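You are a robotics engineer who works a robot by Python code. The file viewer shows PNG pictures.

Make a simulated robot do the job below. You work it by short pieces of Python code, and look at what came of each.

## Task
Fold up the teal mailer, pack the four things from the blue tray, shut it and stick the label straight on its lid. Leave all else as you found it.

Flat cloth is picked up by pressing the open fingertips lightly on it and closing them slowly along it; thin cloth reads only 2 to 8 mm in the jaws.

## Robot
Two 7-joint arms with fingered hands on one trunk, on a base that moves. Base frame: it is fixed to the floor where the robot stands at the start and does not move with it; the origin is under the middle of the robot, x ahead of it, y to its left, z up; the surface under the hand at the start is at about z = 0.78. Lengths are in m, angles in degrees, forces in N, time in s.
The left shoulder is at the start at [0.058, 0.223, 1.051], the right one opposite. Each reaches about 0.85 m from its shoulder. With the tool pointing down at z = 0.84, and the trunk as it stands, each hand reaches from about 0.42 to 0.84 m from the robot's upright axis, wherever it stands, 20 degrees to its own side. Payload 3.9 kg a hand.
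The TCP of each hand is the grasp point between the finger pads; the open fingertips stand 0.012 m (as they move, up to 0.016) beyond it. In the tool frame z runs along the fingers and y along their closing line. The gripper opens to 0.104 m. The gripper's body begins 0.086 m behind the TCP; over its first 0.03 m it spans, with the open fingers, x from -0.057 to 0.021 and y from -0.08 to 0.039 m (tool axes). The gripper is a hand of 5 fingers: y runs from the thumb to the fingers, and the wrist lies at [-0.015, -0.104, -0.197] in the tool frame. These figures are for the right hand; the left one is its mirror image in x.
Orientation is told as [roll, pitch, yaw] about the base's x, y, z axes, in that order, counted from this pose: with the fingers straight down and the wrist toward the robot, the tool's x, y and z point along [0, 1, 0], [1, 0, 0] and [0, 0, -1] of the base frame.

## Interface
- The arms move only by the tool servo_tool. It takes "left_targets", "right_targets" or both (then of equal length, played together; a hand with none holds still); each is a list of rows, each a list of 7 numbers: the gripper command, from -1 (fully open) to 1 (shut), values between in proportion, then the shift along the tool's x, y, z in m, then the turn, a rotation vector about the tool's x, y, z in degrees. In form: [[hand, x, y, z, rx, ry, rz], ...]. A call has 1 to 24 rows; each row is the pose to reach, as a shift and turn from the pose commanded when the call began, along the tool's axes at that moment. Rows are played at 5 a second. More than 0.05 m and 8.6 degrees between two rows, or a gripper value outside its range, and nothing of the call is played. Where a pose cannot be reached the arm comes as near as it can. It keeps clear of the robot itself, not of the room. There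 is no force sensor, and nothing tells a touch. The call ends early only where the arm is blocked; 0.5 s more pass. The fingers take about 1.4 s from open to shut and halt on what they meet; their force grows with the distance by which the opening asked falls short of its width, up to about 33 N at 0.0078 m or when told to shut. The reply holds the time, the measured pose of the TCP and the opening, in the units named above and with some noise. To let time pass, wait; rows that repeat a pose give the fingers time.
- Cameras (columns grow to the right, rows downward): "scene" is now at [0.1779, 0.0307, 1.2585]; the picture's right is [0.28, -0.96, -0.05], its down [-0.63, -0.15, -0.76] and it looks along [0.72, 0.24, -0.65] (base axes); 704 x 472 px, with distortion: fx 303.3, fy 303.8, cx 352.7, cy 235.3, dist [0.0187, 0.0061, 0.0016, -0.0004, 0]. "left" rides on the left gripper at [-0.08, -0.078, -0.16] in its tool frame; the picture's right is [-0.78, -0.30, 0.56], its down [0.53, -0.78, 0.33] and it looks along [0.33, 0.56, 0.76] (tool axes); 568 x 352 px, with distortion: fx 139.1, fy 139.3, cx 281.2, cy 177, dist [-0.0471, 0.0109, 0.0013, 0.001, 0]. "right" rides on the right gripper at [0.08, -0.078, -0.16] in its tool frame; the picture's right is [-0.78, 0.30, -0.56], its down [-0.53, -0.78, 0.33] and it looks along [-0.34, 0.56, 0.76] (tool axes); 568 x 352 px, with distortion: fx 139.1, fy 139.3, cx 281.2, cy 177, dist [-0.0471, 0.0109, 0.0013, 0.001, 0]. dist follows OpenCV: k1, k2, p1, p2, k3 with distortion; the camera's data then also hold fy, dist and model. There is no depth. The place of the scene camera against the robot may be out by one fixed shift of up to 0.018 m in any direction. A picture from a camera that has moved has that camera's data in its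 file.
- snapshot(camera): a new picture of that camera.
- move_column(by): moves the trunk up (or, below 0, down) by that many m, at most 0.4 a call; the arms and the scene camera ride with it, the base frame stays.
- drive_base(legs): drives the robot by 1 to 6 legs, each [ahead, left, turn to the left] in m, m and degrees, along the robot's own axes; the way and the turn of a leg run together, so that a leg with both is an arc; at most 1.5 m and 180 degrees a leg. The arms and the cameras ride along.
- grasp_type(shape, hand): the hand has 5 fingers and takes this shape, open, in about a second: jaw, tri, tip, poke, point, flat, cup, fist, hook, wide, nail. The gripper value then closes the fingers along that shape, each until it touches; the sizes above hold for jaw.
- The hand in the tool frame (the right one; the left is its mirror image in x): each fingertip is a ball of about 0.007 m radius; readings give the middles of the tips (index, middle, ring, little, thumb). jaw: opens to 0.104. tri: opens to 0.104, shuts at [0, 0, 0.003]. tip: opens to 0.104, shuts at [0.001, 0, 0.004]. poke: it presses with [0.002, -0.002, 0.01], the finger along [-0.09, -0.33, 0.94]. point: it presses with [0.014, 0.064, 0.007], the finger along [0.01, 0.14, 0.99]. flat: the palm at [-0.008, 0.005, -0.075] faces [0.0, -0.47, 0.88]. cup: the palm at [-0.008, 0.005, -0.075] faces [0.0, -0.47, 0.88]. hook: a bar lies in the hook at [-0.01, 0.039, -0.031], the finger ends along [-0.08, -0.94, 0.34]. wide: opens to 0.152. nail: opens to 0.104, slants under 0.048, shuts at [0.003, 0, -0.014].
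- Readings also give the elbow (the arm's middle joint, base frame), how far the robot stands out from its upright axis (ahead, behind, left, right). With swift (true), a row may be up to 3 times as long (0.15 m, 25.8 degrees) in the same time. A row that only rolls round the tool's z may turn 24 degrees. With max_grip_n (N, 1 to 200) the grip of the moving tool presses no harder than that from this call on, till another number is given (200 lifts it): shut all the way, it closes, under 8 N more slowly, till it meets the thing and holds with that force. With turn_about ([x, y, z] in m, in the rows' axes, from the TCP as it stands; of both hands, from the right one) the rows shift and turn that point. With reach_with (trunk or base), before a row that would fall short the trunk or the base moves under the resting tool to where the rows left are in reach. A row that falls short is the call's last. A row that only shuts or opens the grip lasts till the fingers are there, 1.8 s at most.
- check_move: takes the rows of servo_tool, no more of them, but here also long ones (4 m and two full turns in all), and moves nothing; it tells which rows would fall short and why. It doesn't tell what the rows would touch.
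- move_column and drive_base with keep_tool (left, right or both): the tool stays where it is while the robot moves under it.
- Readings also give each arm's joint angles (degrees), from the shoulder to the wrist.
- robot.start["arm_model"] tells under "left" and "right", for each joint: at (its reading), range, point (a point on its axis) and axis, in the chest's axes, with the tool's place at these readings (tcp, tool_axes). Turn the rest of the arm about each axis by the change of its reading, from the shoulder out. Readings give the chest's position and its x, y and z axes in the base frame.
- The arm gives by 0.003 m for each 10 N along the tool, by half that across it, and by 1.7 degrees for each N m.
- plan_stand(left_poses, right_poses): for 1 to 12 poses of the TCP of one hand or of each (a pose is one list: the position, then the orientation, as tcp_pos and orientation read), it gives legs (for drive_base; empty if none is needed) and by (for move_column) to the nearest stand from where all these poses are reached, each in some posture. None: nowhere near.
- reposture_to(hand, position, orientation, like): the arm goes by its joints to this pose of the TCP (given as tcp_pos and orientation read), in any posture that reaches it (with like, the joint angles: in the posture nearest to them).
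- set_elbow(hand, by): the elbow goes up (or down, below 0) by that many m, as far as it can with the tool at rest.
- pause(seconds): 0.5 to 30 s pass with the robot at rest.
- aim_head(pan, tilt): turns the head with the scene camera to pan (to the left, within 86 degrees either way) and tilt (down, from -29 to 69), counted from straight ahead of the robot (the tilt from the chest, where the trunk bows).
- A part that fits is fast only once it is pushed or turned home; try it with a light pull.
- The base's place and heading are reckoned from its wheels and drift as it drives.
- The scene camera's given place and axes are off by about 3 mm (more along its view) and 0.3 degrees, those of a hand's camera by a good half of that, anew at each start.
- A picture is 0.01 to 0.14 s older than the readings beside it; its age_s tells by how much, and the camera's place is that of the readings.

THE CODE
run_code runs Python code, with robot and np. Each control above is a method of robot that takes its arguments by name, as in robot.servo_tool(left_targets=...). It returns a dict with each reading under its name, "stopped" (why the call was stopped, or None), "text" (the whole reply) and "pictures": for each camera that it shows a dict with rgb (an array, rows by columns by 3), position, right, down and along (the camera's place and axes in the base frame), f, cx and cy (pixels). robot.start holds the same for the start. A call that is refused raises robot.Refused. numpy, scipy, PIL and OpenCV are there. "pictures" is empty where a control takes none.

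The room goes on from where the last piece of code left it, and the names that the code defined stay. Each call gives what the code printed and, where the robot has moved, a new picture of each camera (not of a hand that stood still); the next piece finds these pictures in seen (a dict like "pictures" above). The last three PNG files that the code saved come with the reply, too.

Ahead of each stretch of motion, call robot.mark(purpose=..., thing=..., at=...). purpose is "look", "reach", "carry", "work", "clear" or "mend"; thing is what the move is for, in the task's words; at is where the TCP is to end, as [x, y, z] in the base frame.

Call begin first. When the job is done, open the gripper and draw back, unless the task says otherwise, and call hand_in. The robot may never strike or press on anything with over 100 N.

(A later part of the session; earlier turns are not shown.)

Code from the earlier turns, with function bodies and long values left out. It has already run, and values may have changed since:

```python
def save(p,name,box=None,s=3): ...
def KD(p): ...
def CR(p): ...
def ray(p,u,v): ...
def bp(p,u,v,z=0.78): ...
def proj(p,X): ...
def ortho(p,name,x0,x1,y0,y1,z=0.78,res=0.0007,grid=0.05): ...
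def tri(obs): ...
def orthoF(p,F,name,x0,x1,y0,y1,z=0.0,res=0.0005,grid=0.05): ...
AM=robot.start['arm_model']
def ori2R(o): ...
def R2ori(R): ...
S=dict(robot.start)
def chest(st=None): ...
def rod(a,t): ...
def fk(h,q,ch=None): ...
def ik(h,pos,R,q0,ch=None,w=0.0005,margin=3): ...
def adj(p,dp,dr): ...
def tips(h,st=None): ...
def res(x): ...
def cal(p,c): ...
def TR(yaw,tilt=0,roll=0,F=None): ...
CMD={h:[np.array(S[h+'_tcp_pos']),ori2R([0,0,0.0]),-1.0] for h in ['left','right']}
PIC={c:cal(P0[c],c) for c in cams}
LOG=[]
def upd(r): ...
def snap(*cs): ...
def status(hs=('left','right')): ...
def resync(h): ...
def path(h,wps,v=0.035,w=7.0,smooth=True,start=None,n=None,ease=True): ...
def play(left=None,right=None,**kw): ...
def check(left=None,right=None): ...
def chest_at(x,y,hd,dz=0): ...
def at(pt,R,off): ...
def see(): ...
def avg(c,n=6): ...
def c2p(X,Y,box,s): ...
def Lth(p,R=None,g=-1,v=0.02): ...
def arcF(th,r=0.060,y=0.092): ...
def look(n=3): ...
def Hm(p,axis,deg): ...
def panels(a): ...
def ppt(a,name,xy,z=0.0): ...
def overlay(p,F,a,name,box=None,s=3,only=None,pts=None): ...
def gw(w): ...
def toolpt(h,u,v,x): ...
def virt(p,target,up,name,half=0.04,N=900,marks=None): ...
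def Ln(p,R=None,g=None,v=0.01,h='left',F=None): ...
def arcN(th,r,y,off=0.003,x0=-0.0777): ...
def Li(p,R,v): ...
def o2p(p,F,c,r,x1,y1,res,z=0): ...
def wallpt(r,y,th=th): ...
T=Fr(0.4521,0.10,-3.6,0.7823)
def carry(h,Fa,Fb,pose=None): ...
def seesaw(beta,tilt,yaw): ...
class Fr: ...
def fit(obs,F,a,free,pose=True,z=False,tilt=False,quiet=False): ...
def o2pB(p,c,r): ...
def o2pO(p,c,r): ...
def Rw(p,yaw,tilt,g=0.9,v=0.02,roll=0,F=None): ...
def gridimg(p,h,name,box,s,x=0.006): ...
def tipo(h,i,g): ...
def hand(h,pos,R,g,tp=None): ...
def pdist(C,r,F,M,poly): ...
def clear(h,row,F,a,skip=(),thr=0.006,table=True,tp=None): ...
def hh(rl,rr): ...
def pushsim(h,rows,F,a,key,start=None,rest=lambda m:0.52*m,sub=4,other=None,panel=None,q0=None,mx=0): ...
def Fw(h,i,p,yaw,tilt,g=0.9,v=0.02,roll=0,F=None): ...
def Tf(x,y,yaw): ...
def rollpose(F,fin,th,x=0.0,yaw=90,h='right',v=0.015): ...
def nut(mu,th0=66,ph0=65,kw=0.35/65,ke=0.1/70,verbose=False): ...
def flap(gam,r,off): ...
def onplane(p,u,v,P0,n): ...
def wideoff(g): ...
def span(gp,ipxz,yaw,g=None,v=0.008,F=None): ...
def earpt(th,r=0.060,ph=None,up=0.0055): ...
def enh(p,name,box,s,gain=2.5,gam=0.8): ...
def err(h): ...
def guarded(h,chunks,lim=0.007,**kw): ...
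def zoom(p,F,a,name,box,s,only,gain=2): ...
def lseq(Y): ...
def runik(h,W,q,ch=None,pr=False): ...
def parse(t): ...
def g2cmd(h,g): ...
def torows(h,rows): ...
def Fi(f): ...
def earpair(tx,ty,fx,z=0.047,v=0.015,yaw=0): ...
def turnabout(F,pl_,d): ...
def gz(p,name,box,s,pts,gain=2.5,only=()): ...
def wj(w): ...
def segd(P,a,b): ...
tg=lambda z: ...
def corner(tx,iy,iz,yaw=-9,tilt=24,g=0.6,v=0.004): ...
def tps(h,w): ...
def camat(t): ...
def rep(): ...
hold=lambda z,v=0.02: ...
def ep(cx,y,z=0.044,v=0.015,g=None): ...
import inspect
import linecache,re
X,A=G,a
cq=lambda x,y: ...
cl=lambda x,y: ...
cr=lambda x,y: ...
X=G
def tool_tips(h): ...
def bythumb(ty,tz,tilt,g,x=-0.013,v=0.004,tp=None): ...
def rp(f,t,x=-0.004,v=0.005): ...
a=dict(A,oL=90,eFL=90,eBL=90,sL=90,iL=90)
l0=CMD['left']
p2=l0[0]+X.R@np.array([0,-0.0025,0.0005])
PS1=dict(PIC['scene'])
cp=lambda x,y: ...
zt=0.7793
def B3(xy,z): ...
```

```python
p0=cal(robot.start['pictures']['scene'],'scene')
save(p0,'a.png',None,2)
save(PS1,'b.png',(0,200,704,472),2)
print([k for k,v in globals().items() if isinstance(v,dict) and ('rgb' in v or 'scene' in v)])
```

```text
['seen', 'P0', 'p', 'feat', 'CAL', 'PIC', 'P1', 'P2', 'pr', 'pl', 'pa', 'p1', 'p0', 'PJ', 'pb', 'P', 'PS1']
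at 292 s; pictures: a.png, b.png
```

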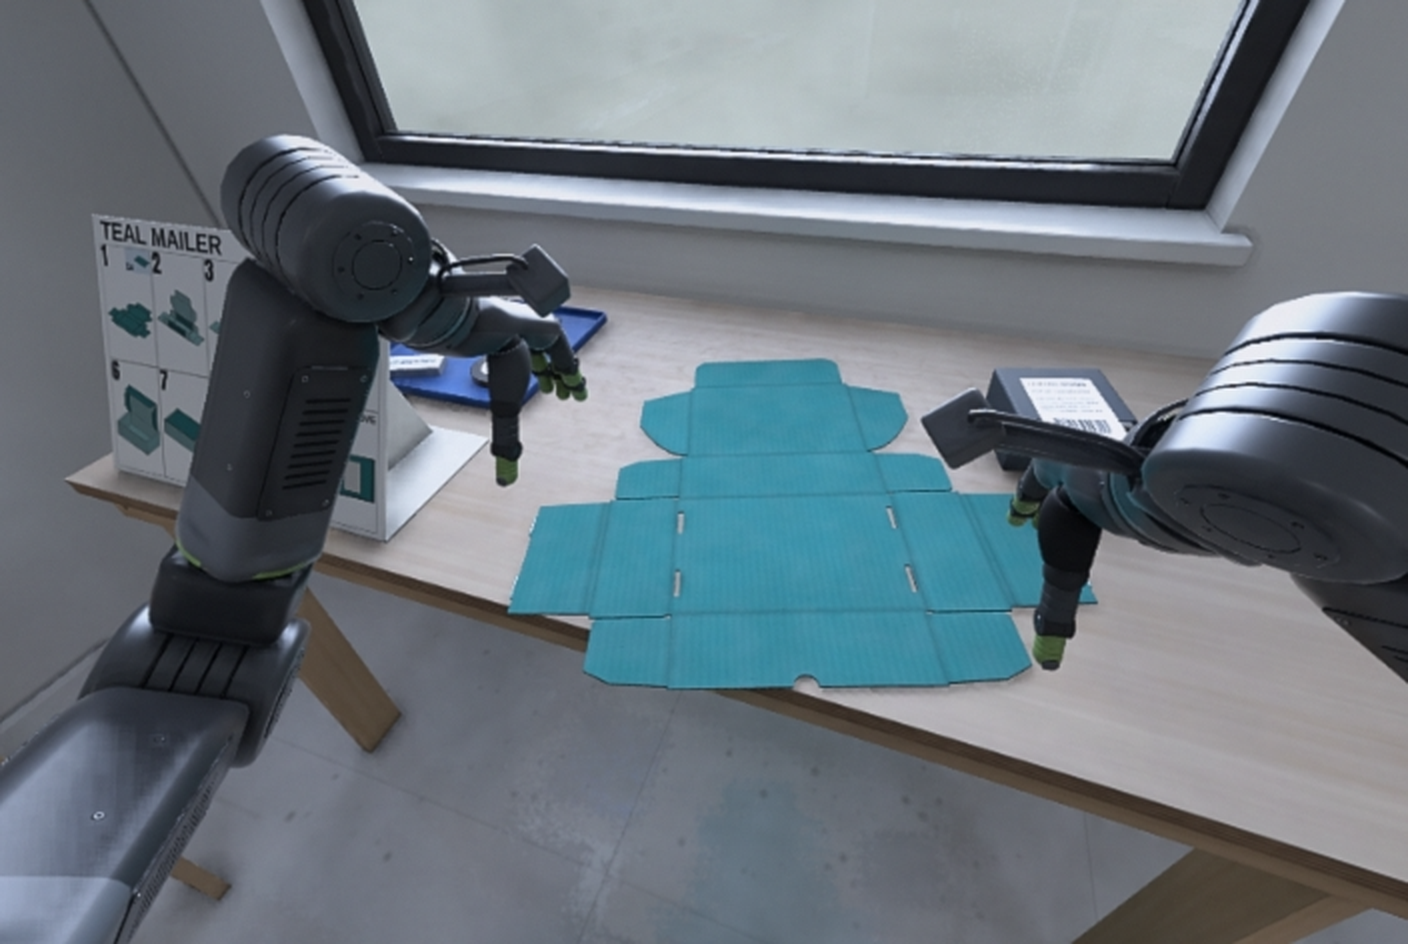

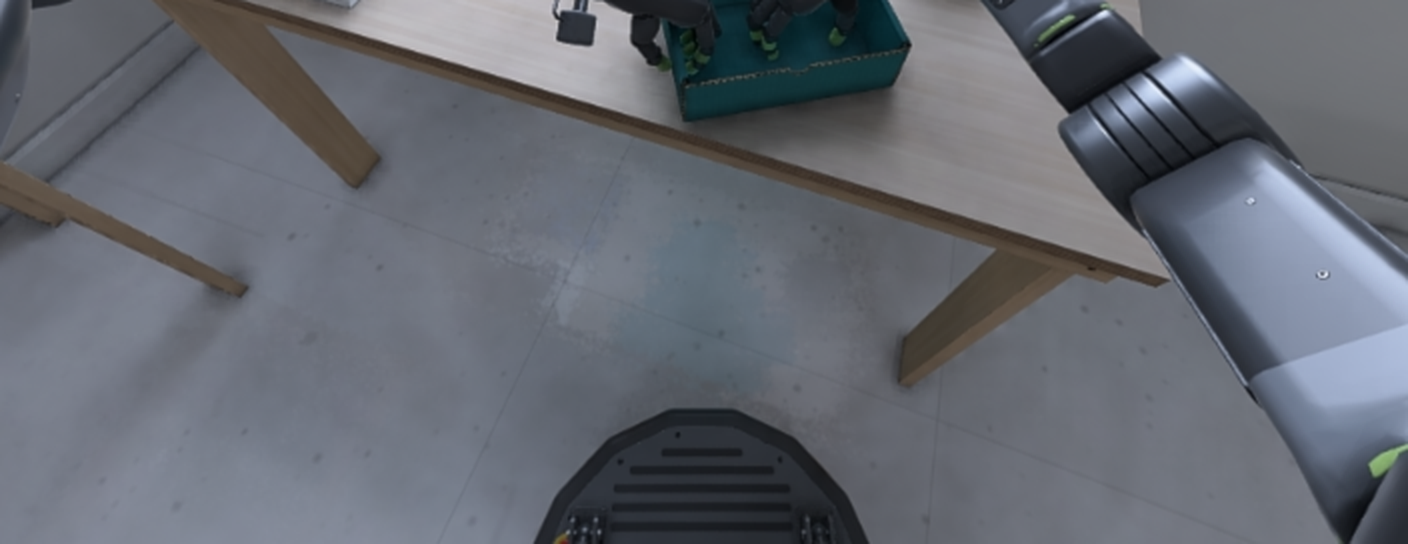

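```python
cb=lambda x,y:c2p(x,y,(0,200),2)
for n,q in dict(legL1=(355,188),legL2=(381,158),legR1=(905,388),legR2=(903,338),foot=(243,293),foot2=(58,224)).items(): print(n,T.l(bp(PS1,*cb(*q),0.0))[:2].round(3))
print('foot start pic',T.l(bp(p0,225/2,893/2,0))[:2].round(3))
print('leg upper', T.l(tri([(PS1,*cb(243,293)),(p0,225/2,893/2)])[0] if isinstance(tri([(PS1,*cb(243,293)),(p0,225/2,893/2)]),tuple) else tri([(PS1,*cb(243,293)),(p0,225/2,893/2)])))
Rb=Fr(0.024,-0.0803,15.5,0)
for z in (0.15,0.25): print(z,[Rb.l(bp(PS1,*cb(*q),z))[:2].round(3).tolist() for q in [(700,408),(610,440),(555,495),(535,542),(868,542)]])
c0=lambda x,y:(x/2,y/2)
print('card foot',[T.l(bp(p0,*c0(*q),0.7793))[:2].round(3) for q in [(387,541),(488,438),(430,430),(115,470)]])
save(PIC['right'],'a.png',(250,0,568,150),4)
save(PIC['left'],'b.png',(250,0,568,352),3)
```

```text
legL1 [0.026 0.831]
legL2 [0.114 0.824]
legR1 [ 0.028 -0.478]
legR2 [ 0.12  -0.462]
foot [-0.252  0.891]
foot2 [-0.258  1.395]
foot start pic [-0.248  0.888]
leg upper [-0.24753734  0.9526556  -0.8623808 ]
0.15 [[0.272, 0.002], [0.225, 0.153], [0.151, 0.233], [0.094, 0.254], [0.095, -0.259]]
0.25 [[0.258, 0.001], [0.215, 0.139], [0.147, 0.213], [0.095, 0.232], [0.096, -0.238]]
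card foot [array([0.032, 0.41 ]), array([0.221, 0.414]), array([0.214, 0.501]), array([0.028, 0.832])]
at 292 s; pictures: a.png, b.png
```

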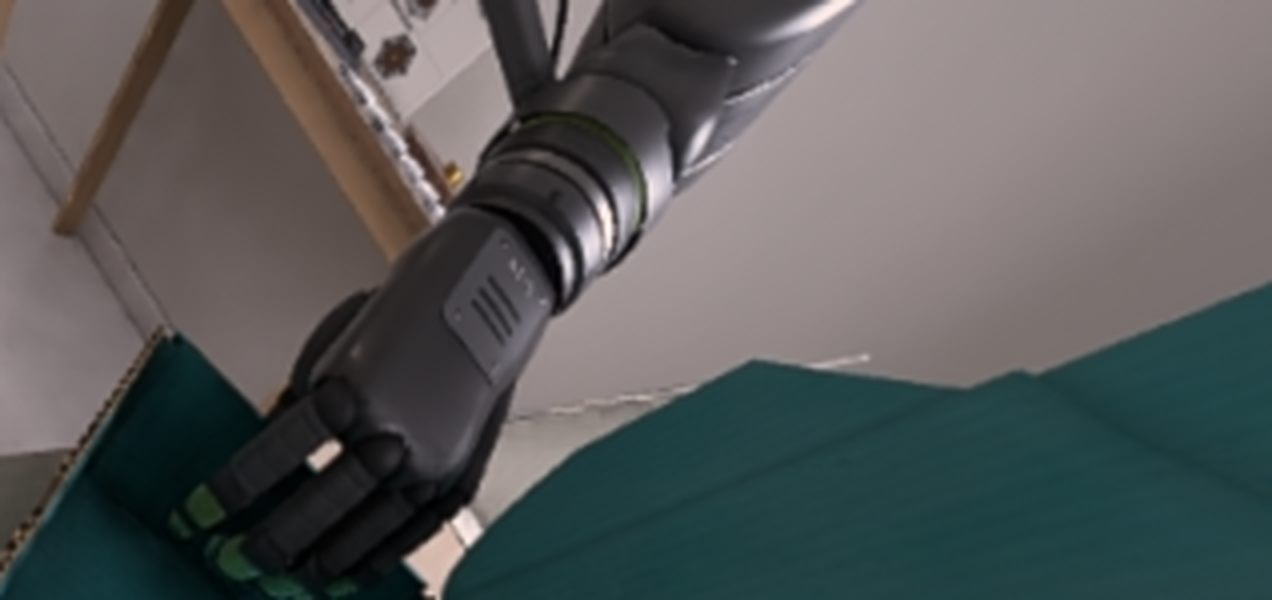

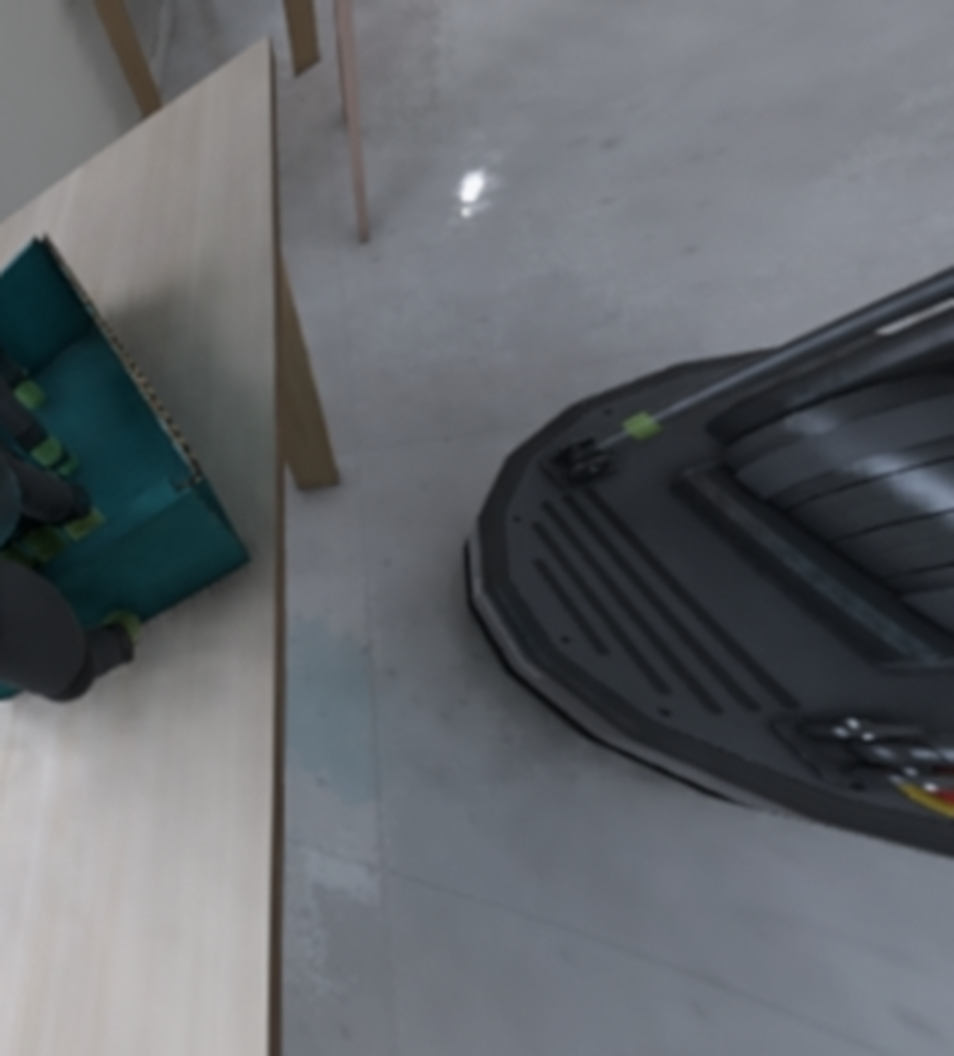

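```python
def Tw(x,y,z=0): return T.w((x,y,z))
def stand_ch(tx,ty,hd,dz): 
    o=Tw(tx,ty); return chest_at(o[0],o[1],hd+T.yaw,dz)
# obstacle point clouds (world)
CARD=np.array([Tw(0.032+0.07*f,y,0.285*f) for f in np.linspace(0,1,12) for y in np.linspace(0.41,0.83,18)]+[Tw(0.214-0.12*f,y,0.24*f) for f in np.linspace(0,1,10) for y in (0.5,0.74)])
def boxpts(F,a,keys=('lid','tuck','dL','dR')):
    P=[]
    for k,(M,poly) in panels(a).items():
        if k in keys:
            Q=np.array([[x,y,0] for x,y in poly+[poly[0]]]); Q=np.concatenate([np.linspace(Q[i],Q[i+1],6) for i in range(len(Q)-1)]); c=Q.mean(0); Q=np.r_[Q,(Q+c)/2,[c]]
            P.append(F.w(Q@M[:3,:3].T+M[:3,3]))
    return np.concatenate(P)
def armd(pts,P,first=0):
    best=9
    for i in range(first,len(pts)-1):
        a_,b_=pts[i],pts[i+1]; L=(b_-a_)@(b_-a_)
        if L<1e-6: continue
        t=np.clip((P-a_)@(b_-a_)/L,0,1); best=min(best,np.linalg.norm(P-a_-t[:,None]*(b_-a_),axis=1).min())
    return best
G_=[(0.354,0.481,35),(0.31,0.61,22),(0.467,0.571,0),(0.467,0.571,90),(0.479,0.48,25),(0.479,0.48,115)]
Xb=Tf(0.18,-0.05,-5); BP=boxpts(Xb,dict(A,B=85))
def poses_for(Xb):
    return [(Tw(x,y,0.008),TR(yw,0,0,T)) for x,y,yw in G_]+[(Xb.w((0,0.05,0.01)),TR(0,0,0,Xb)),(Xb.w((0,-0.05,0.01)),TR(0,0,0,Xb)),(Xb.w((0,0,0.01)),TR(90,0,0,Xb))]
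qh=[60,25,-55,75,40,-75,-60]
for st in [(-0.28,0.28,20,0.1),(-0.28,0.35,15,0.1),(-0.28,0.35,30,0.1),(-0.28,0.25,35,0.1),(-0.28,0.42,10,0.1),(-0.28,0.35,20,0.0),(-0.28,0.35,20,0.2)]:
    ch=stand_ch(*st); out=[]
    for pos,R in poses_for(Xb):
        q,e,ea,pts=ik('right',pos,R,qh,ch); rg=np.array(AM['right']['range']); mg=np.minimum(q-rg[:,0],rg[:,1]-q)
        out.append('e%.0f m%.0f(j%d) c%.0f b%.0f'%(e*1000+ea,mg.min(),mg.argmin()+1,armd(pts,CARD)*100,armd(pts,BP)*100))
    print(st,out)
print(S['right_joint angles'],AM['right']['range'])
```

```text
(-0.28, 0.28, 20, 0.1) ['e0 m24(j2) c15 b19', 'e0 m4(j2) c5 b29', 'e60 m4(j2) c8 b28', 'e83 m5(j4) c14 b21', 'e18 m5(j4) c15 b21', 'e84 m5(j4) c19 b16', 'e0 m12(j4) c38 b16', 'e0 m21(j4) c38 b16', 'e0 m26(j5) c38 b8']
(-0.28, 0.35, 15, 0.1) ['e0 m26(j2) c14 b21', 'e0 m10(j2) c5 b29', 'e41 m4(j2) c5 b30', 'e72 m5(j4) c11 b23', 'e7 m5(j4) c12 b23', 'e80 m5(j4) c16 b19', 'e0 m20(j4) c36 b16', 'e0 m29(j6) c36 b16', 'e0 m25(j5) c36 b8']
(-0.28, 0.35, 30, 0.1) ['e0 m39(j6) c15 b20', 'e0 m24(j2) c5 b28', 'e0 m16(j4) c7 b29', 'e33 m5(j4) c11 b25', 'e0 m41(j2) c18 b18', 'e45 m5(j4) c15 b19', 'e0 m17(j4) c31 b16', 'e0 m31(j4) c31 b16', 'e0 m28(j3) c31 b8']
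(-0.28, 0.25, 35, 0.1) ['e0 m35(j2) c16 b17', 'e0 m19(j2) c7 b25', 'e30 m5(j4) c8 b27', 'e53 m5(j4) c15 b21', 'e0 m33(j4) c20 b16', 'e56 m5(j4) c19 b16', 'e0 m7(j4) c36 b16', 'e0 m16(j4) c36 b16', 'e0 m26(j2) c36 b8']
(-0.28, 0.42, 10, 0.1) ['e0 m29(j2) c13 b23', 'e0 m14(j2) c4 b32', 'e26 m4(j2) c2 b33', 'e66 m5(j4) c8 b26', 'e2 m5(j4) c9 b25', 'e79 m5(j4) c12 b21', 'e0 m30(j4) c34 b16', 'e0 m28(j6) c34 b16', 'e0 m19(j6) c34 b8']
(-0.28, 0.35, 20, 0.0) ['e0 m29(j6) c16 b20', 'e0 m14(j2) c5 b29', 'e12 m5(j4) c5 b30', 'e45 m5(j4) c12 b23', 'e0 m29(j2) c18 b18', 'e57 m5(j4) c16 b18', 'e0 m4(j6) c32 b16', 'e0 m3(j6) c32 b16', 'e0 m30(j5) c32 b8']
(-0.28, 0.35, 20, 0.2) ['e0 m29(j2) c13 b22', 'e0 m13(j2) c3 b31', 'e55 m5(j4) c6 b31', 'e84 m5(j4) c12 b25', 'e20 m5(j4) c12 b24', 'e89 m5(j4) c16 b20', 'e0 m32(j4) c38 b16', 'e0 m43(j2) c38 b16', 'e0 m11(j5) c38 b8']
[60.4, 16.7, -45.7, 48.8, 82.4, -86.4, -83.3] [[-66.0, 170.0], [-23.0, 147.0], [-147.0, 147.0], [2.0, 144.0], [-164.0, 164.0], [-115.0, 115.0], [-172.0, 172.0]]
at 292 s; pictures: none, as the robot has not moved
```

```python
import time,itertools
rgR=np.array(AM['right']['range'])
print(TR(0,0,15,None).round(2), (TR(0,0,15,None)@np.array([-0.015,-0.104,-0.197])).round(3))
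C_={'tin':[(0.354,0.481,40,0,0)],'white':[(0.31,0.61,22,-5,12),(0.31,0.61,22,-5,-12),(0.31,0.61,112,0,0)],'pad':[(0.467,0.571,0,3,0),(0.467,0.571,90,0,-20),(0.467,0.571,90,0,20)],'pal':[(0.479,0.48,25,0,0),(0.479,0.48,115,0,-20),(0.479,0.48,115,0,20)]}
def ev(pos,R,ch,BP=None,h='right'):
    q,e,ea,pts=ik(h,pos,R,qh,ch); mg=np.minimum(q-rgR[:,0],rgR[:,1]-q)
    return 'e%.0f m%.0f(%d) c%.0f'%(e*1000+ea,mg.min(),mg.argmin()+1,armd(pts,CARD)*100)+(' b%.0f'%(armd(pts,BP)*100) if BP is not None else '')
t0=time.time()
for st in [(-0.27,0.33,35,0.1),(-0.27,0.28,45,0.1),(-0.27,0.22,55,0.1),(-0.27,0.33,45,0.1),(-0.27,0.28,45,0.04)]:
    ch=stand_ch(*st); print(st,'shoulder',T.l(fk('right',qh,ch)[2][1]).round(2))
    for k,cs in C_.items(): print('   ',k,[ev(Tw(x,y,0.008),TR(yw,tl,rl_,T),ch) for x,y,yw,tl,rl_ in cs])
    for bx in [(0.18,-0.05,-5),(0.25,-0.03,-20),(0.33,0.03,-30)]:
        Xb=Tf(*bx); BP=boxpts(Xb,dict(A,B=85))
        print('    box',bx,[ev(pos,R,ch,BP) for pos,R in poses_for(Xb)[6:]],[ev(pos,R,ch,BP).split()[-1] for pos,R in poses_for(Xb)[:5]])
print(time.time()-t0)
```

```text
[[ 0.    1.    0.  ]
 [ 0.97  0.    0.26]
 [ 0.26  0.   -0.97]] [-0.104 -0.065  0.186]
(-0.27, 0.33, 35, 0.1) shoulder [-0.1   0.18  0.37]
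    tin ['e0 m39(6) c17']
    white ['e0 m26(2) c8', 'e0 m25(2) c5', 'e0 m35(2) c14']
    pad ['e0 m30(2) c11', 'e0 m37(4) c16', 'e57 m5(4) c13']
    pal ['e0 m44(2) c20', 'e0 m25(4) c19', 'e72 m5(4) c16']
    box (0.18, -0.05, -5) ['e0 m14(4) c30 b16', 'e0 m28(4) c30 b16', 'e0 m19(2) c30 b8'] ['b18', 'b27', 'b25', 'b24', 'b16']
    box (0.25, -0.03, -20) ['e0 m21(4) c30 b16', 'e0 m27(4) c30 b16', 'e0 m14(6) c30 b8'] ['b28', 'b37', 'b33', 'b29', 'b24']
    box (0.33, 0.03, -30) ['e0 m25(6) c30 b16', 'e0 m27(6) c30 b16', 'e0 m18(6) c30 b8'] ['b34', 'b43', 'b37', 'b31', 'b28']
(-0.27, 0.28, 45, 0.1) shoulder [-0.07  0.16  0.37]
    tin ['e0 m36(6) c17']
    white ['e0 m30(2) c9', 'e0 m25(6) c6', 'e0 m40(6) c16']
    pad ['e0 m38(2) c13', 'e0 m43(4) c19', 'e49 m5(4) c14']
    pal ['e0 m48(6) c22', 'e0 m38(4) c22', 'e63 m5(4) c17']
    box (0.18, -0.05, -5) ['e0 m9(4) c31 b16', 'e0 m3(2) c31 b16', 'e0 m7(2) c31 b8'] ['b18', 'b25', 'b23', 'b23', 'b14']
    box (0.25, -0.03, -20) ['e0 m16(4) c31 b16', 'e0 m21(4) c31 b16', 'e0 m15(2) c31 b8'] ['b27', 'b34', 'b31', 'b28', 'b22']
    box (0.33, 0.03, -30) ['e0 m23(6) c29 b16', 'e0 m24(4) c31 b16', 'e0 m17(6) c31 b8'] ['b33', 'b41', 'b36', 'b30', 'b27']
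(-0.27, 0.22, 55, 0.1) shoulder [-0.05  0.14  0.37]
    tin ['e0 m35(6) c18']
    white ['e0 m35(2) c9', 'e0 m25(6) c7', 'e0 m42(6) c18']
    pad ['e0 m38(4) c14', 'e0 m44(4) c21', 'e47 m5(4) c16']
    pal ['e0 m47(6) c23', 'e0 m42(4) c25', 'e59 m5(4) c19']
    box (0.18, -0.05, -5) ['e0 m4(4) c32 b16', 'e0 m3(2) c32 b16', 'e0 m29(2) c32 b8'] ['b18', 'b23', 'b22', 'b22', 'b12']
    box (0.25, -0.03, -20) ['e0 m11(4) c32 b16', 'e0 m8(2) c32 b16', 'e0 m3(2) c32 b8'] ['b27', 'b32', 'b30', 'b27', 'b21']
    box (0.33, 0.03, -30) ['e0 m20(6) c32 b16', 'e0 m19(4) c32 b16', 'e0 m14(6) c32 b8'] ['b33', 'b39', 'b35', 'b29', 'b26']
(-0.27, 0.33, 45, 0.1) shoulder [-0.07  0.21  0.37]
    tin ['e0 m36(6) c17']
    white ['e0 m32(6) c8', 'e0 m21(6) c5', 'e0 m38(6) c16']
    pad ['e0 m40(6) c12', 'e0 m55(4) c18', 'e37 m5(4) c12']
    pal ['e0 m46(6) c19', 'e0 m44(6) c20', 'e54 m5(4) c14']
    box (0.18, -0.05, -5) ['e0 m3(2) c27 b16', 'e0 m10(2) c27 b16', 'e0 m5(2) c27 b8'] ['b20', 'b27', 'b23', 'b24', 'b15']
    box (0.25, -0.03, -20) ['e0 m21(4) c27 b16', 'e0 m29(4) c27 b16', 'e0 m11(2) c27 b8'] ['b29', 'b37', 'b31', 'b29', 'b23']
    box (0.33, 0.03, -30) ['e0 m26(6) c27 b16', 'e0 m29(4) c27 b16', 'e0 m14(6) c27 b8'] ['b34', 'b43', 'b36', 'b30', 'b28']
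(-0.27, 0.28, 45, 0.04) shoulder [-0.07  0.16  0.31]
    tin ['e0 m31(6) c18']
    white ['e0 m27(6) c9', 'e0 m17(6) c5', 'e0 m34(6) c17']
    pad ['e0 m36(6) c14', 'e0 m51(4) c20', 'e41 m5(4) c15']
    pal ['e0 m39(6) c22', 'e0 m41(6) c23', 'e56 m5(4) c17']
    box (0.18, -0.05, -5) ['e1 m3(4) c30 b16', 'e0 m18(4) c30 b16', 'e0 m4(2) c30 b8'] ['b15', 'b26', 'b22', 'b22', 'b13']
    box (0.25, -0.03, -20) ['e0 m10(4) c28 b16', 'e0 m15(6) c30 b16', 'e0 m3(6) c30 b8'] ['b24', 'b34', 'b29', 'b28', 'b22']
    box (0.33, 0.03, -30) ['e0 m12(6) c29 b16', 'e0 m13(6) c30 b16', 'e0 m3(6) c30 b8'] ['b31', 'b41', 'b35', 'b30', 'b27']
50.958096742630005
at 292 s; pictures: none, as the robot has not moved
```

```python
ks=sorted([k for k in linecache.cache if re.match(r'code\d+',k)],key=lambda k:int(k[4:]))
l0=CMD['left']
wl=[(X.w((-0.014,0.1135,0.045)),TR(-91,2,0,X),0.3,0.015),(X.w((-0.02,0.118,0.098)),TR(-86,8,0,X),0.2,0.03),(X.w((-0.07,0.17,0.125)),TR(-70,18,0,X),0.2,0.04)]
rl=path('left',wl); a=dict(A,oL=90,sL=90,iL=90,eFL=90,eBL=90)
for r in rl: print(X.l(r[0]).round(3),clear('left',r,X,a,thr=0.003))
robot.mark(purpose='clear',thing='teal mailer: let go of the left wall',at=rl[-1][0].tolist())
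play(left=rl); status(); look(4); _=avg('right',16)
enh(PIC['right'],'c.png',(255,70,375,180),8,3.5,0.8)
overlay(PIC['scene'],X,a,'a.png',(230,60,490,300),4.5,only=['F','B','lid','dL','dR','tuck'])
enh(PIC['left'],'b.png',(200,40,440,260),4,2.5,0.8)
```

```text
[-0.013  0.113  0.036] []
[-0.015  0.114  0.055] []
[-0.018  0.117  0.083] []
[-0.028  0.126  0.102] []
[-0.045  0.144  0.111] []
[-0.062  0.162  0.121] []
[-0.07   0.17   0.125] []
left B [-0.1497  0.0632  0.1285] ori [-0.4, -18.1, -42.0] err [ 0.9 -3.2  1.2] 0.4 deg w 0.0423 jaw q [118.7, 38.8, -142.6, 116.9, -27.5, -9.1, 127.7]
right B [-0.0454 -0.1224  0.0149] ori [0.0, -0.3, 117.1] err [1.6 3.9 8.1] 0.3 deg w 0.0635 jaw q [60.5, 16.6, -45.7, 48.6, 82.4, -86.4, -83.5]
t 294.2 stopped None chest [0.0112, -0.0861, 1.1597]
at 294 s; pictures: scene, left, c.png, a.png, b.png
```

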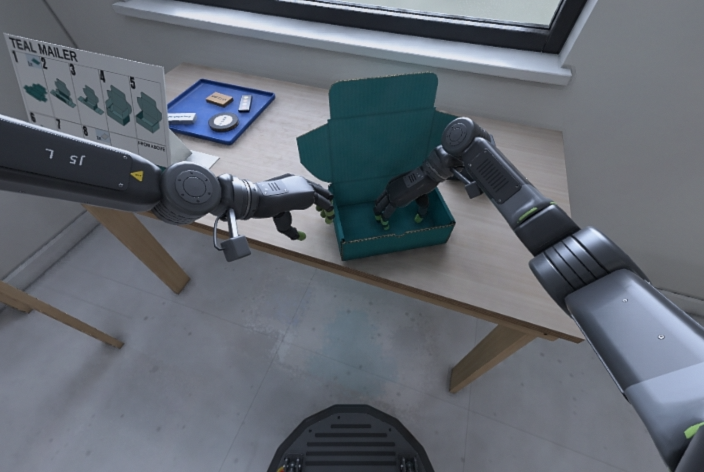

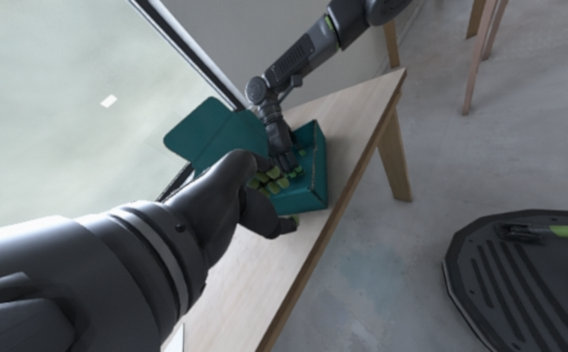

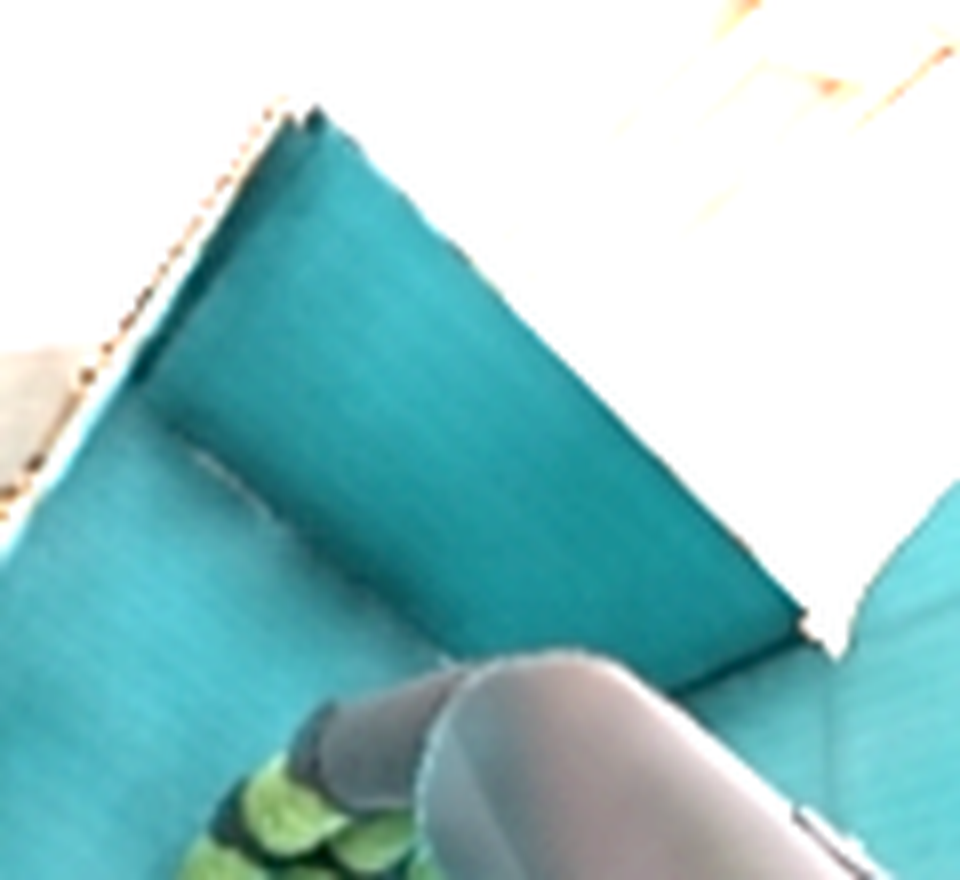

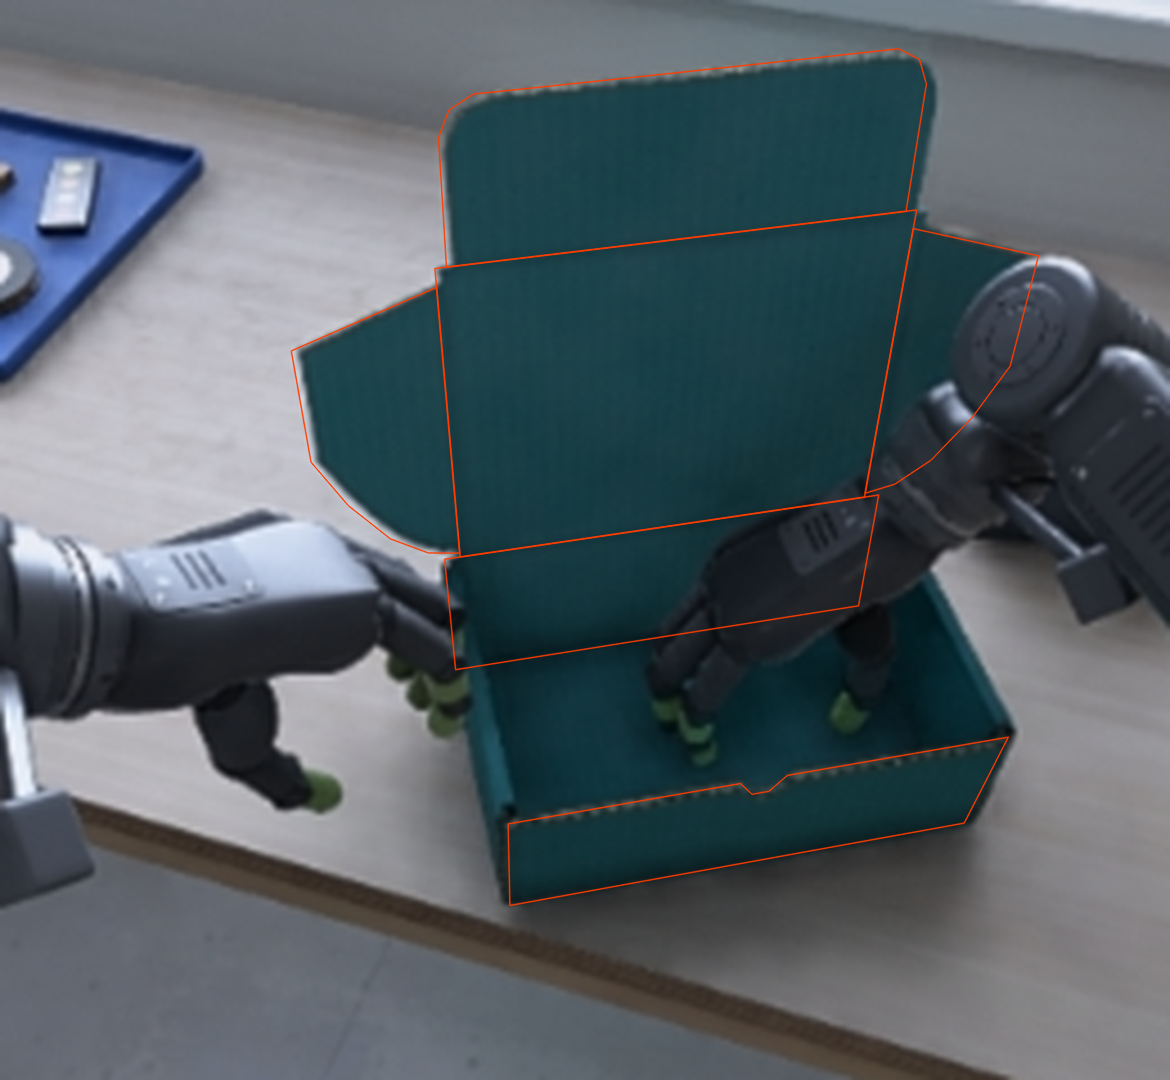

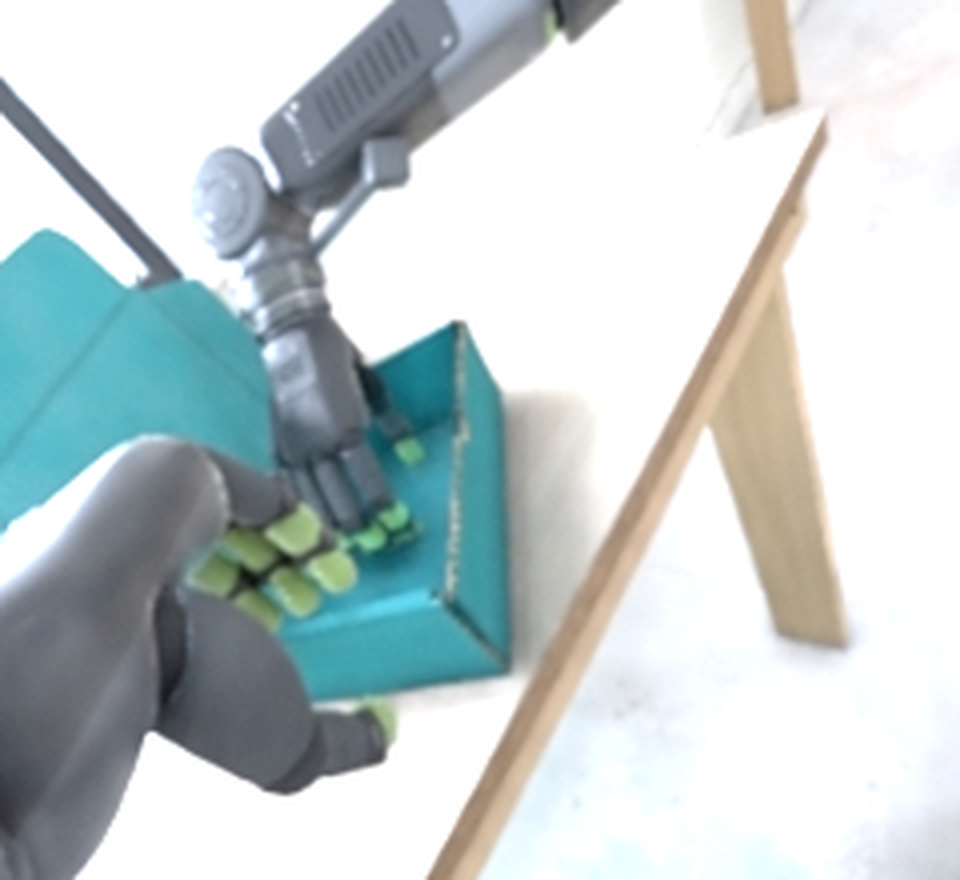

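```python
A.update(oL=90,sL=90,iL=90,eFL=90,eBL=90,F=86,B=84)
p=PIC['scene']; cq=lambda x,y:c2p(x,y,(230,60),4.5)
obs=[(p,cq(300,352),'dL',(0.279,0.175)),(p,cq(926,212),'lid',(0.3085,-0.109)),(p,cq(441,270),'lid',(0.3085,0.109)),(p,cq(970,824),'base',(-0.079,-0.121,-0.003)),(p,cq(762,793),'F',(-0.1435,0.0,-0.0015)),(p,cq(507,905),'base',(-0.079,0.121,-0.003)),(p,cq(1014,733),'F',(-0.1545,-0.117,-0.0015))]
X,A=fit(obs,X,A,['B','F'])
def RB(): 
    x,y,hd=S['robot x, y, heading']; return Fr(x,y,hd,0)
Rb=RB(); print(Rb.l(CMD['left'][0]),R2ori(CMD['left'][1])[2]-Rb.yaw)
x0=T.l(X.o); yt0=X.yaw-T.yaw; tgt=(0.23,0.0,-12)
def Fi(f): return Tf(x0[0]+(tgt[0]-x0[0])*f,x0[1]+(tgt[1]-x0[1])*f,yt0+(tgt[2]-yt0)*f)
Rm=(X.w(X.l(S['right_tcp_pos'])*[1,1,0]+[0,0,0.008]),CMD['right'][1],CMD['right'][2])
fs=np.cumsum([0.4,0.8]+[1]*8+[0.8,0.4]); fs/=fs[-1]
rr=[Rm]*3+[(*carry('right',X,Fi(f),Rm),Rm[2]) for f in fs]; Fs=[X]*3+[Fi(f) for f in fs]
wl=[(Rb.w((0.40,0.27,0.93)),TR(-40,38,0,Rb),0.1,0.04),(Rb.w((0.35,0.25,0.92)),TR(-25,52,0,Rb),0.0,0.03)]
rl=path('left',wl); print(len(rl),len(rr))
N=max(len(rl),len(rr)); rl2=rl+[rl[-1]]*(N-len(rl))
ql=S['left_joint angles']; qr=S['right_joint angles']
for l_,r_,F_ in zip(rl2,rr,Fs):
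    ql,e,ea,pl_=ik('left',l_[0],l_[1],ql); qr,e2,ea2,pr_=ik('right',r_[0],r_[1],qr)
    print(ql.round().astype(int),round(e*1000),Rb.l(pl_[3]).round(2),clear('left',l_,F_,A,thr=0.02),'|',qr.round().astype(int),round(e2*1000))
_=check(left=rl2,right=rr)
```

```text
pose [ 0.585  -0.0121  0.7823] T [ 0.1396 -0.1035  0.    ] yaw 27.63 pitch 0.0 roll 0.0 {'B': 84.9, 'F': 86.3} res [-0.5, -0.1, -0.1, 0.1, 0.3, 0.0, 0.9, -0.3, 0.4, -0.6, -0.4, 0.1, -0.5, 0.6]
[0.45137695 0.06861223 0.9073    ] -57.60434647003449
10 15
[ 118   44 -143  119  -30  -10  126] 0 [0.25 0.44 1.25] [] | [ 61  16 -46  47  82 -86 -84] 0
[ 118   54 -143  122  -34  -10  124] 0 [0.21 0.48 1.23] [] | [ 61  16 -46  47  82 -86 -84] 0
[ 116   65 -142  125  -39   -8  122] 0 [0.17 0.51 1.2 ] [] | [ 61  16 -46  47  82 -86 -84] 0
[ 110   77 -135  126  -45   -4  122] 0 [0.11 0.54 1.17] [] | [ 61  16 -46  47  82 -85 -83] 0
[ 118   85 -144  126  -96   -5  169] 1 [0.07 0.55 1.16] [] | [ 61  15 -46  46  81 -83 -80] 0
[-27 111 -14 127 -90 -32 169] 4 [0.1  0.53 1.25] [] | [ 61  14 -45  45  80 -80 -77] 0
[-24 109 -22 128 -91 -39 167] 0 [0.09 0.53 1.24] [] | [ 62  13 -45  44  79 -78 -74] 0
[-25 105 -25 132 -86 -45 156] 0 [0.07 0.54 1.22] [] | [ 62  12 -45  43  78 -75 -70] 0
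[-27  99 -28 135 -85 -51 147] 0 [0.06 0.55 1.19] [] | [ 62  11 -45  42  76 -72 -66] 0
[-28  96 -29 136 -85 -54 144] 0 [0.05 0.55 1.17] [] | [ 63  10 -46  41  75 -70 -63] 0
[-28  96 -29 136 -85 -54 144] 0 [0.05 0.55 1.17] [] | [ 63   8 -46  39  73 -67 -59] 0
[-28  96 -29 136 -85 -54 144] 0 [0.05 0.55 1.17] [] | [ 64   7 -46  38  72 -64 -55] 0
[-28  96 -29 136 -85 -54 144] 0 [0.05 0.55 1.17] [] | [ 65   5 -46  35  70 -62 -51] 0
[-28  96 -29 136 -85 -54 144] 0 [0.05 0.55 1.17] [] | [ 66   4 -47  33  69 -59 -48] 0
[-28  96 -29 136 -85 -54 144] 0 [0.05 0.55 1.17] [] | [ 66   3 -47  31  68 -58 -47] 0
every row is in reach
left fingertips at the last pose, as now bent (base frame): [[0.312, 0.244, 0.94], [0.315, 0.262, 0.94], [0.315, 0.278, 0.942], [0.309, 0.296, 0.951], [0.278, 0.257, 0.895]]
right fingertips at the last pose, as now bent (base frame): [[0.667, 0.094, 0.787], [0.684, 0.091, 0.787], [0.701, 0.087, 0.789], [0.715, 0.086, 0.803], [0.651, 0.015, 0.788]]
at 294 s; pictures: scene
```

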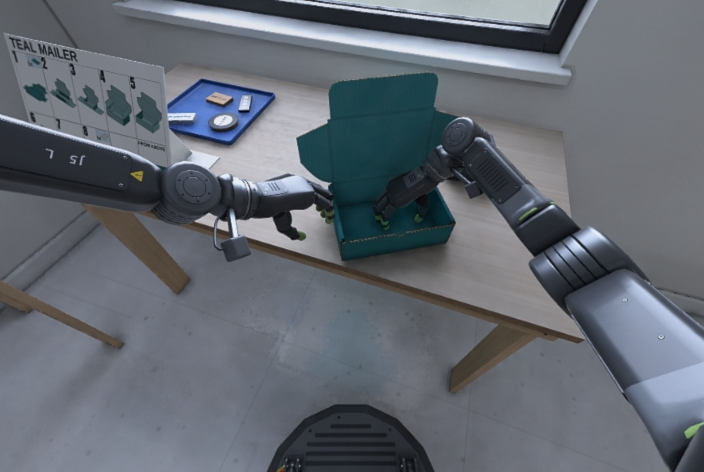

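```python
q0=np.array(S['left_joint angles'])
for pos,yw,tl in [((0.36,0.22,0.92),-25,45),((0.34,0.20,0.90),-30,35),((0.36,0.18,0.93),-35,50)]:
    P_,R_=Rb.w(pos),TR(yw,tl,0,Rb)
    for qs in ([-10,25,-20,110,0,0,30],[0,35,-35,115,0,-10,40]):
        q,e,ea,pts=ik('left',P_,R_,qs); 
        tr=[fk('left',q0+(q-q0)*f) for f in np.linspace(0,1,7)]
        print(pos,q.round().astype(int),round(e*1000),'elbow',Rb.l(pts[3]).round(2),'tcp T',[T.l(t[0]).round(2).tolist() for t in tr[1:]],'card %.2f'%min(armd(np.r_[t[2],[t[0]]],CARD) for t in tr))
print(parse(robot.start['text'])['left_joint angles'])
```

```text
(0.36, 0.22, 0.92) [-36  50   9 141  10 -13  34] 0 elbow [-0.09  0.47  0.98] tcp T [[-0.05, -0.12, 0.13], [-0.07, -0.17, 0.17], [-0.06, -0.15, 0.2], [-0.06, -0.07, 0.2], [-0.09, 0.03, 0.17], [-0.15, 0.12, 0.14]] card 0.36
(0.36, 0.22, 0.92) [-36  52   8 141   4 -13  41] 0 elbow [-0.09  0.48  0.99] tcp T [[-0.05, -0.12, 0.13], [-0.07, -0.17, 0.17], [-0.06, -0.14, 0.2], [-0.06, -0.06, 0.19], [-0.09, 0.03, 0.16], [-0.15, 0.12, 0.14]] card 0.36
(0.34, 0.2, 0.9) [-35  63   4 141  11 -17  40] 7 elbow [-0.05  0.51  1.03] tcp T [[-0.05, -0.11, 0.13], [-0.06, -0.14, 0.16], [-0.06, -0.11, 0.17], [-0.07, -0.04, 0.16], [-0.11, 0.04, 0.13], [-0.16, 0.1, 0.11]] card 0.37
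(0.34, 0.2, 0.9) [-35  64   4 141   7 -17  45] 7 elbow [-0.05  0.51  1.03] tcp T [[-0.05, -0.11, 0.13], [-0.06, -0.14, 0.16], [-0.06, -0.11, 0.17], [-0.08, -0.04, 0.15], [-0.11, 0.04, 0.13], [-0.16, 0.1, 0.11]] card 0.37
(0.36, 0.18, 0.93) [-30  55   1 138   8  -4  37] 0 elbow [-0.06  0.49  0.99] tcp T [[-0.05, -0.11, 0.13], [-0.07, -0.16, 0.16], [-0.07, -0.14, 0.19], [-0.07, -0.08, 0.19], [-0.09, 0.0, 0.17], [-0.13, 0.08, 0.15]] card 0.37
(0.36, 0.18, 0.93) [-30  56   0 138   2  -4  42] 0 elbow [-0.06  0.49  0.99] tcp T [[-0.05, -0.11, 0.13], [-0.07, -0.16, 0.16], [-0.07, -0.14, 0.19], [-0.07, -0.08, 0.19], [-0.09, 0.01, 0.17], [-0.13, 0.08, 0.15]] card 0.37
[63.7, 36.2, -14.1, 112.0, 43.2, -115.1, 26.5]
at 294 s; pictures: none, as the robot has not moved
```

```python
stand=(-0.27,0.31,38)
Rs_=Tf(*stand); Rs_=Fr(Rs_.o[0],Rs_.o[1],Rs_.yaw,0)
for pos,yw,tl in [((0.44,0.25,0.95),-5,60),((0.44,0.27,0.92),0,45),((0.42,0.28,0.98),0,75)]:
    P_,R_=Rb.w(pos),TR(yw,tl,0,Rb)
    q,e,ea,pts=ik('left',P_,R_,[-20,25,0,120,0,0,10])
    tr=[fk('left',q0+(q-q0)*f) for f in np.linspace(0,1,7)]
    fin=Rs_.w(Rb.l(np.r_[pts,[P_]]))
    print(pos,q.round().astype(int),round(e*1000),'elbow',Rb.l(pts[3]).round(2),'tcp T',[T.l(t[0]).round(2).tolist() for t in tr[1:]],'card %.2f'%min(armd(np.r_[t[2],[t[0]]],CARD) for t in tr),'| final',T.l(fin[[3,-2,-1]]).round(2).tolist(),'card %.2f'%armd(fin,CARD))
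```

```text
(0.44, 0.25, 0.95) [-17  18   5 133   4 -16  16] 0 elbow [-0.06  0.33  0.86] tcp T [[-0.04, -0.15, 0.14], [-0.06, -0.23, 0.21], [-0.04, -0.23, 0.29], [-0.01, -0.14, 0.31], [-0.0, 0.01, 0.26], [-0.08, 0.17, 0.17]] card 0.28 | final [[-0.52, 0.53, 0.08], [-0.23, 0.7, 0.18], [-0.08, 0.78, 0.17]] card 0.15
(0.44, 0.27, 0.92) [-14  21   5 136   4 -38  18] 0 elbow [-0.04  0.34  0.86] tcp T [[-0.03, -0.14, 0.15], [-0.04, -0.22, 0.22], [-0.01, -0.2, 0.28], [0.02, -0.1, 0.3], [0.01, 0.04, 0.24], [-0.09, 0.19, 0.14]] card 0.26 | final [[-0.51, 0.55, 0.08], [-0.22, 0.71, 0.2], [-0.09, 0.79, 0.14]] card 0.15
(0.42, 0.28, 0.98) [-22  11  11 131   3   5  12] 0 elbow [-0.09  0.28  0.86] tcp T [[-0.05, -0.16, 0.14], [-0.08, -0.26, 0.22], [-0.07, -0.25, 0.32], [-0.03, -0.15, 0.36], [-0.02, 0.02, 0.3], [-0.11, 0.2, 0.2]] card 0.28 | final [[-0.52, 0.48, 0.08], [-0.25, 0.7, 0.17], [-0.11, 0.79, 0.2]] card 0.19
at 294 s; pictures: none, as the robot has not moved
```

```python
park=(Rb.w((0.43,0.26,0.96)),TR(-8,62,0,Rb),0.0,0.04)
robot.mark(purpose='clear',thing='left arm, away from the teal mailer',at=park[0].tolist())
r=upd(robot.set_elbow(hand='left',by=-0.22)); LOG.append(r['text']); print(S['left_joint angles'],Rb.l(S['left_elbow']).round(2),err('left').round(4),S['time'],r['stopped'])
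rl=path('left',[park]); ql=S['left_joint angles']
for l_ in rl:
    ql,e,ea,pl_=ik('left',l_[0],l_[1],ql); print(ql.round().astype(int),round(e*1000),Rb.l(pl_[3]).round(2))
```

```text
[79.5, 53.3, -92.2, 116.5, 65.6, -27.8, 14.3] [0.23 0.47 1.11] [-0.     -0.0021  0.0015] 296.8 None
[ 76  56 -90 119  58 -27  19] 0 [0.21 0.48 1.1 ]
[ 68  61 -83 123  44 -26  29] 0 [0.19 0.5  1.09]
[ 58  65 -75 127  30 -26  39] 0 [0.16 0.51 1.07]
[ 46  68 -65 129  15 -25  50] 0 [0.13 0.52 1.06]
[ 33  69 -54 132  -1 -25  61] 0 [0.1  0.52 1.05]
[ 20  70 -43 133 -16 -26  73] 0 [0.07 0.52 1.04]
[  7  69 -33 134 -30 -28  83] 0 [0.05 0.52 1.03]
[ -4  66 -24 134 -42 -29  91] 0 [0.02 0.52 1.02]
[-13  62 -16 134 -52 -31  97] 0 [0.   0.51 1.  ]
[-18  57 -11 134 -61 -32 102] 0 [-0.02  0.49  0.98]
[-20  55 -10 133 -65 -32 105] 0 [-0.03  0.49  0.98]
at 297 s; pictures: scene
```

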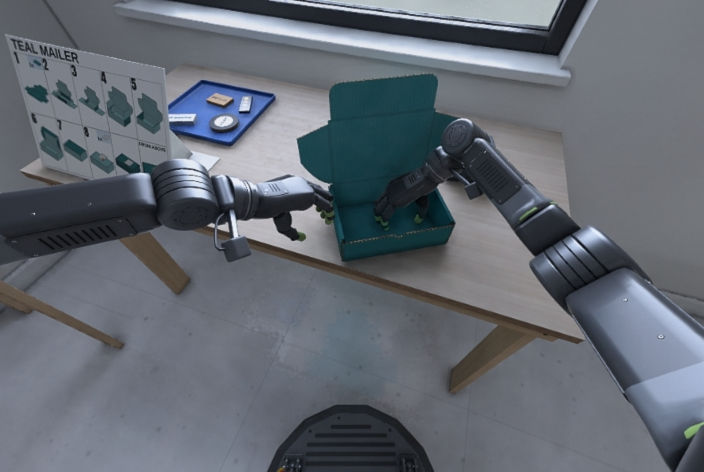

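```python
N=max(len(rl),len(rr)); rl2=rl+[rl[-1]]*(N-len(rl))
print([clear('left',l_,F_,A,thr=0.02) for l_,F_ in zip(rl2,Fs)][:5])
robot.mark(purpose='carry',thing='teal mailer: away from the table edge',at=rr[-1][0].tolist())
play(left=rl2,right=rr); status(); look(4)
Y=Fs[-1]
print(Y.l(tips('right')).round(3),Rb.l(S['left_elbow']).round(2))
overlay(PIC['scene'],Y,A,'a.png',(200,40,480,280),4.5,only=['F','B','lid','dL','dR','tuck'])
zoom(PIC['right'],Y,A,'c.png',(180,40,420,280),4.5,['F','iL','B'],2.5)
```

```text
[[], [], [], [], []]
left B [-0.1707  0.2576  0.1783] ori [-0.4, -62.1, 7.6] err [-0.6 -0.7 -1.7] 0.3 deg w 0.0513 jaw q [-11.0, 69.7, -26.0, 133.9, -67.7, -47.5, 115.8]
right B [ 0.051  -0.0398  0.0159] ori [-0.4, -0.2, 74.1] err [-0.6  3.7  5.6] 0.5 deg w 0.0678 jaw q [66.0, 3.4, -47.0, 33.8, 67.6, -58.7, -45.5]
t 301.3 stopped None chest [0.0108, -0.0847, 1.1587]
[[-0.017  0.01   0.01 ]
 [-0.     0.011  0.011]
 [ 0.017  0.01   0.013]
 [ 0.031  0.01   0.026]
 [-0.011 -0.072  0.011]] [0.02 0.52 1.04]
at 302 s; pictures: scene, right, left, a.png, c.png
```

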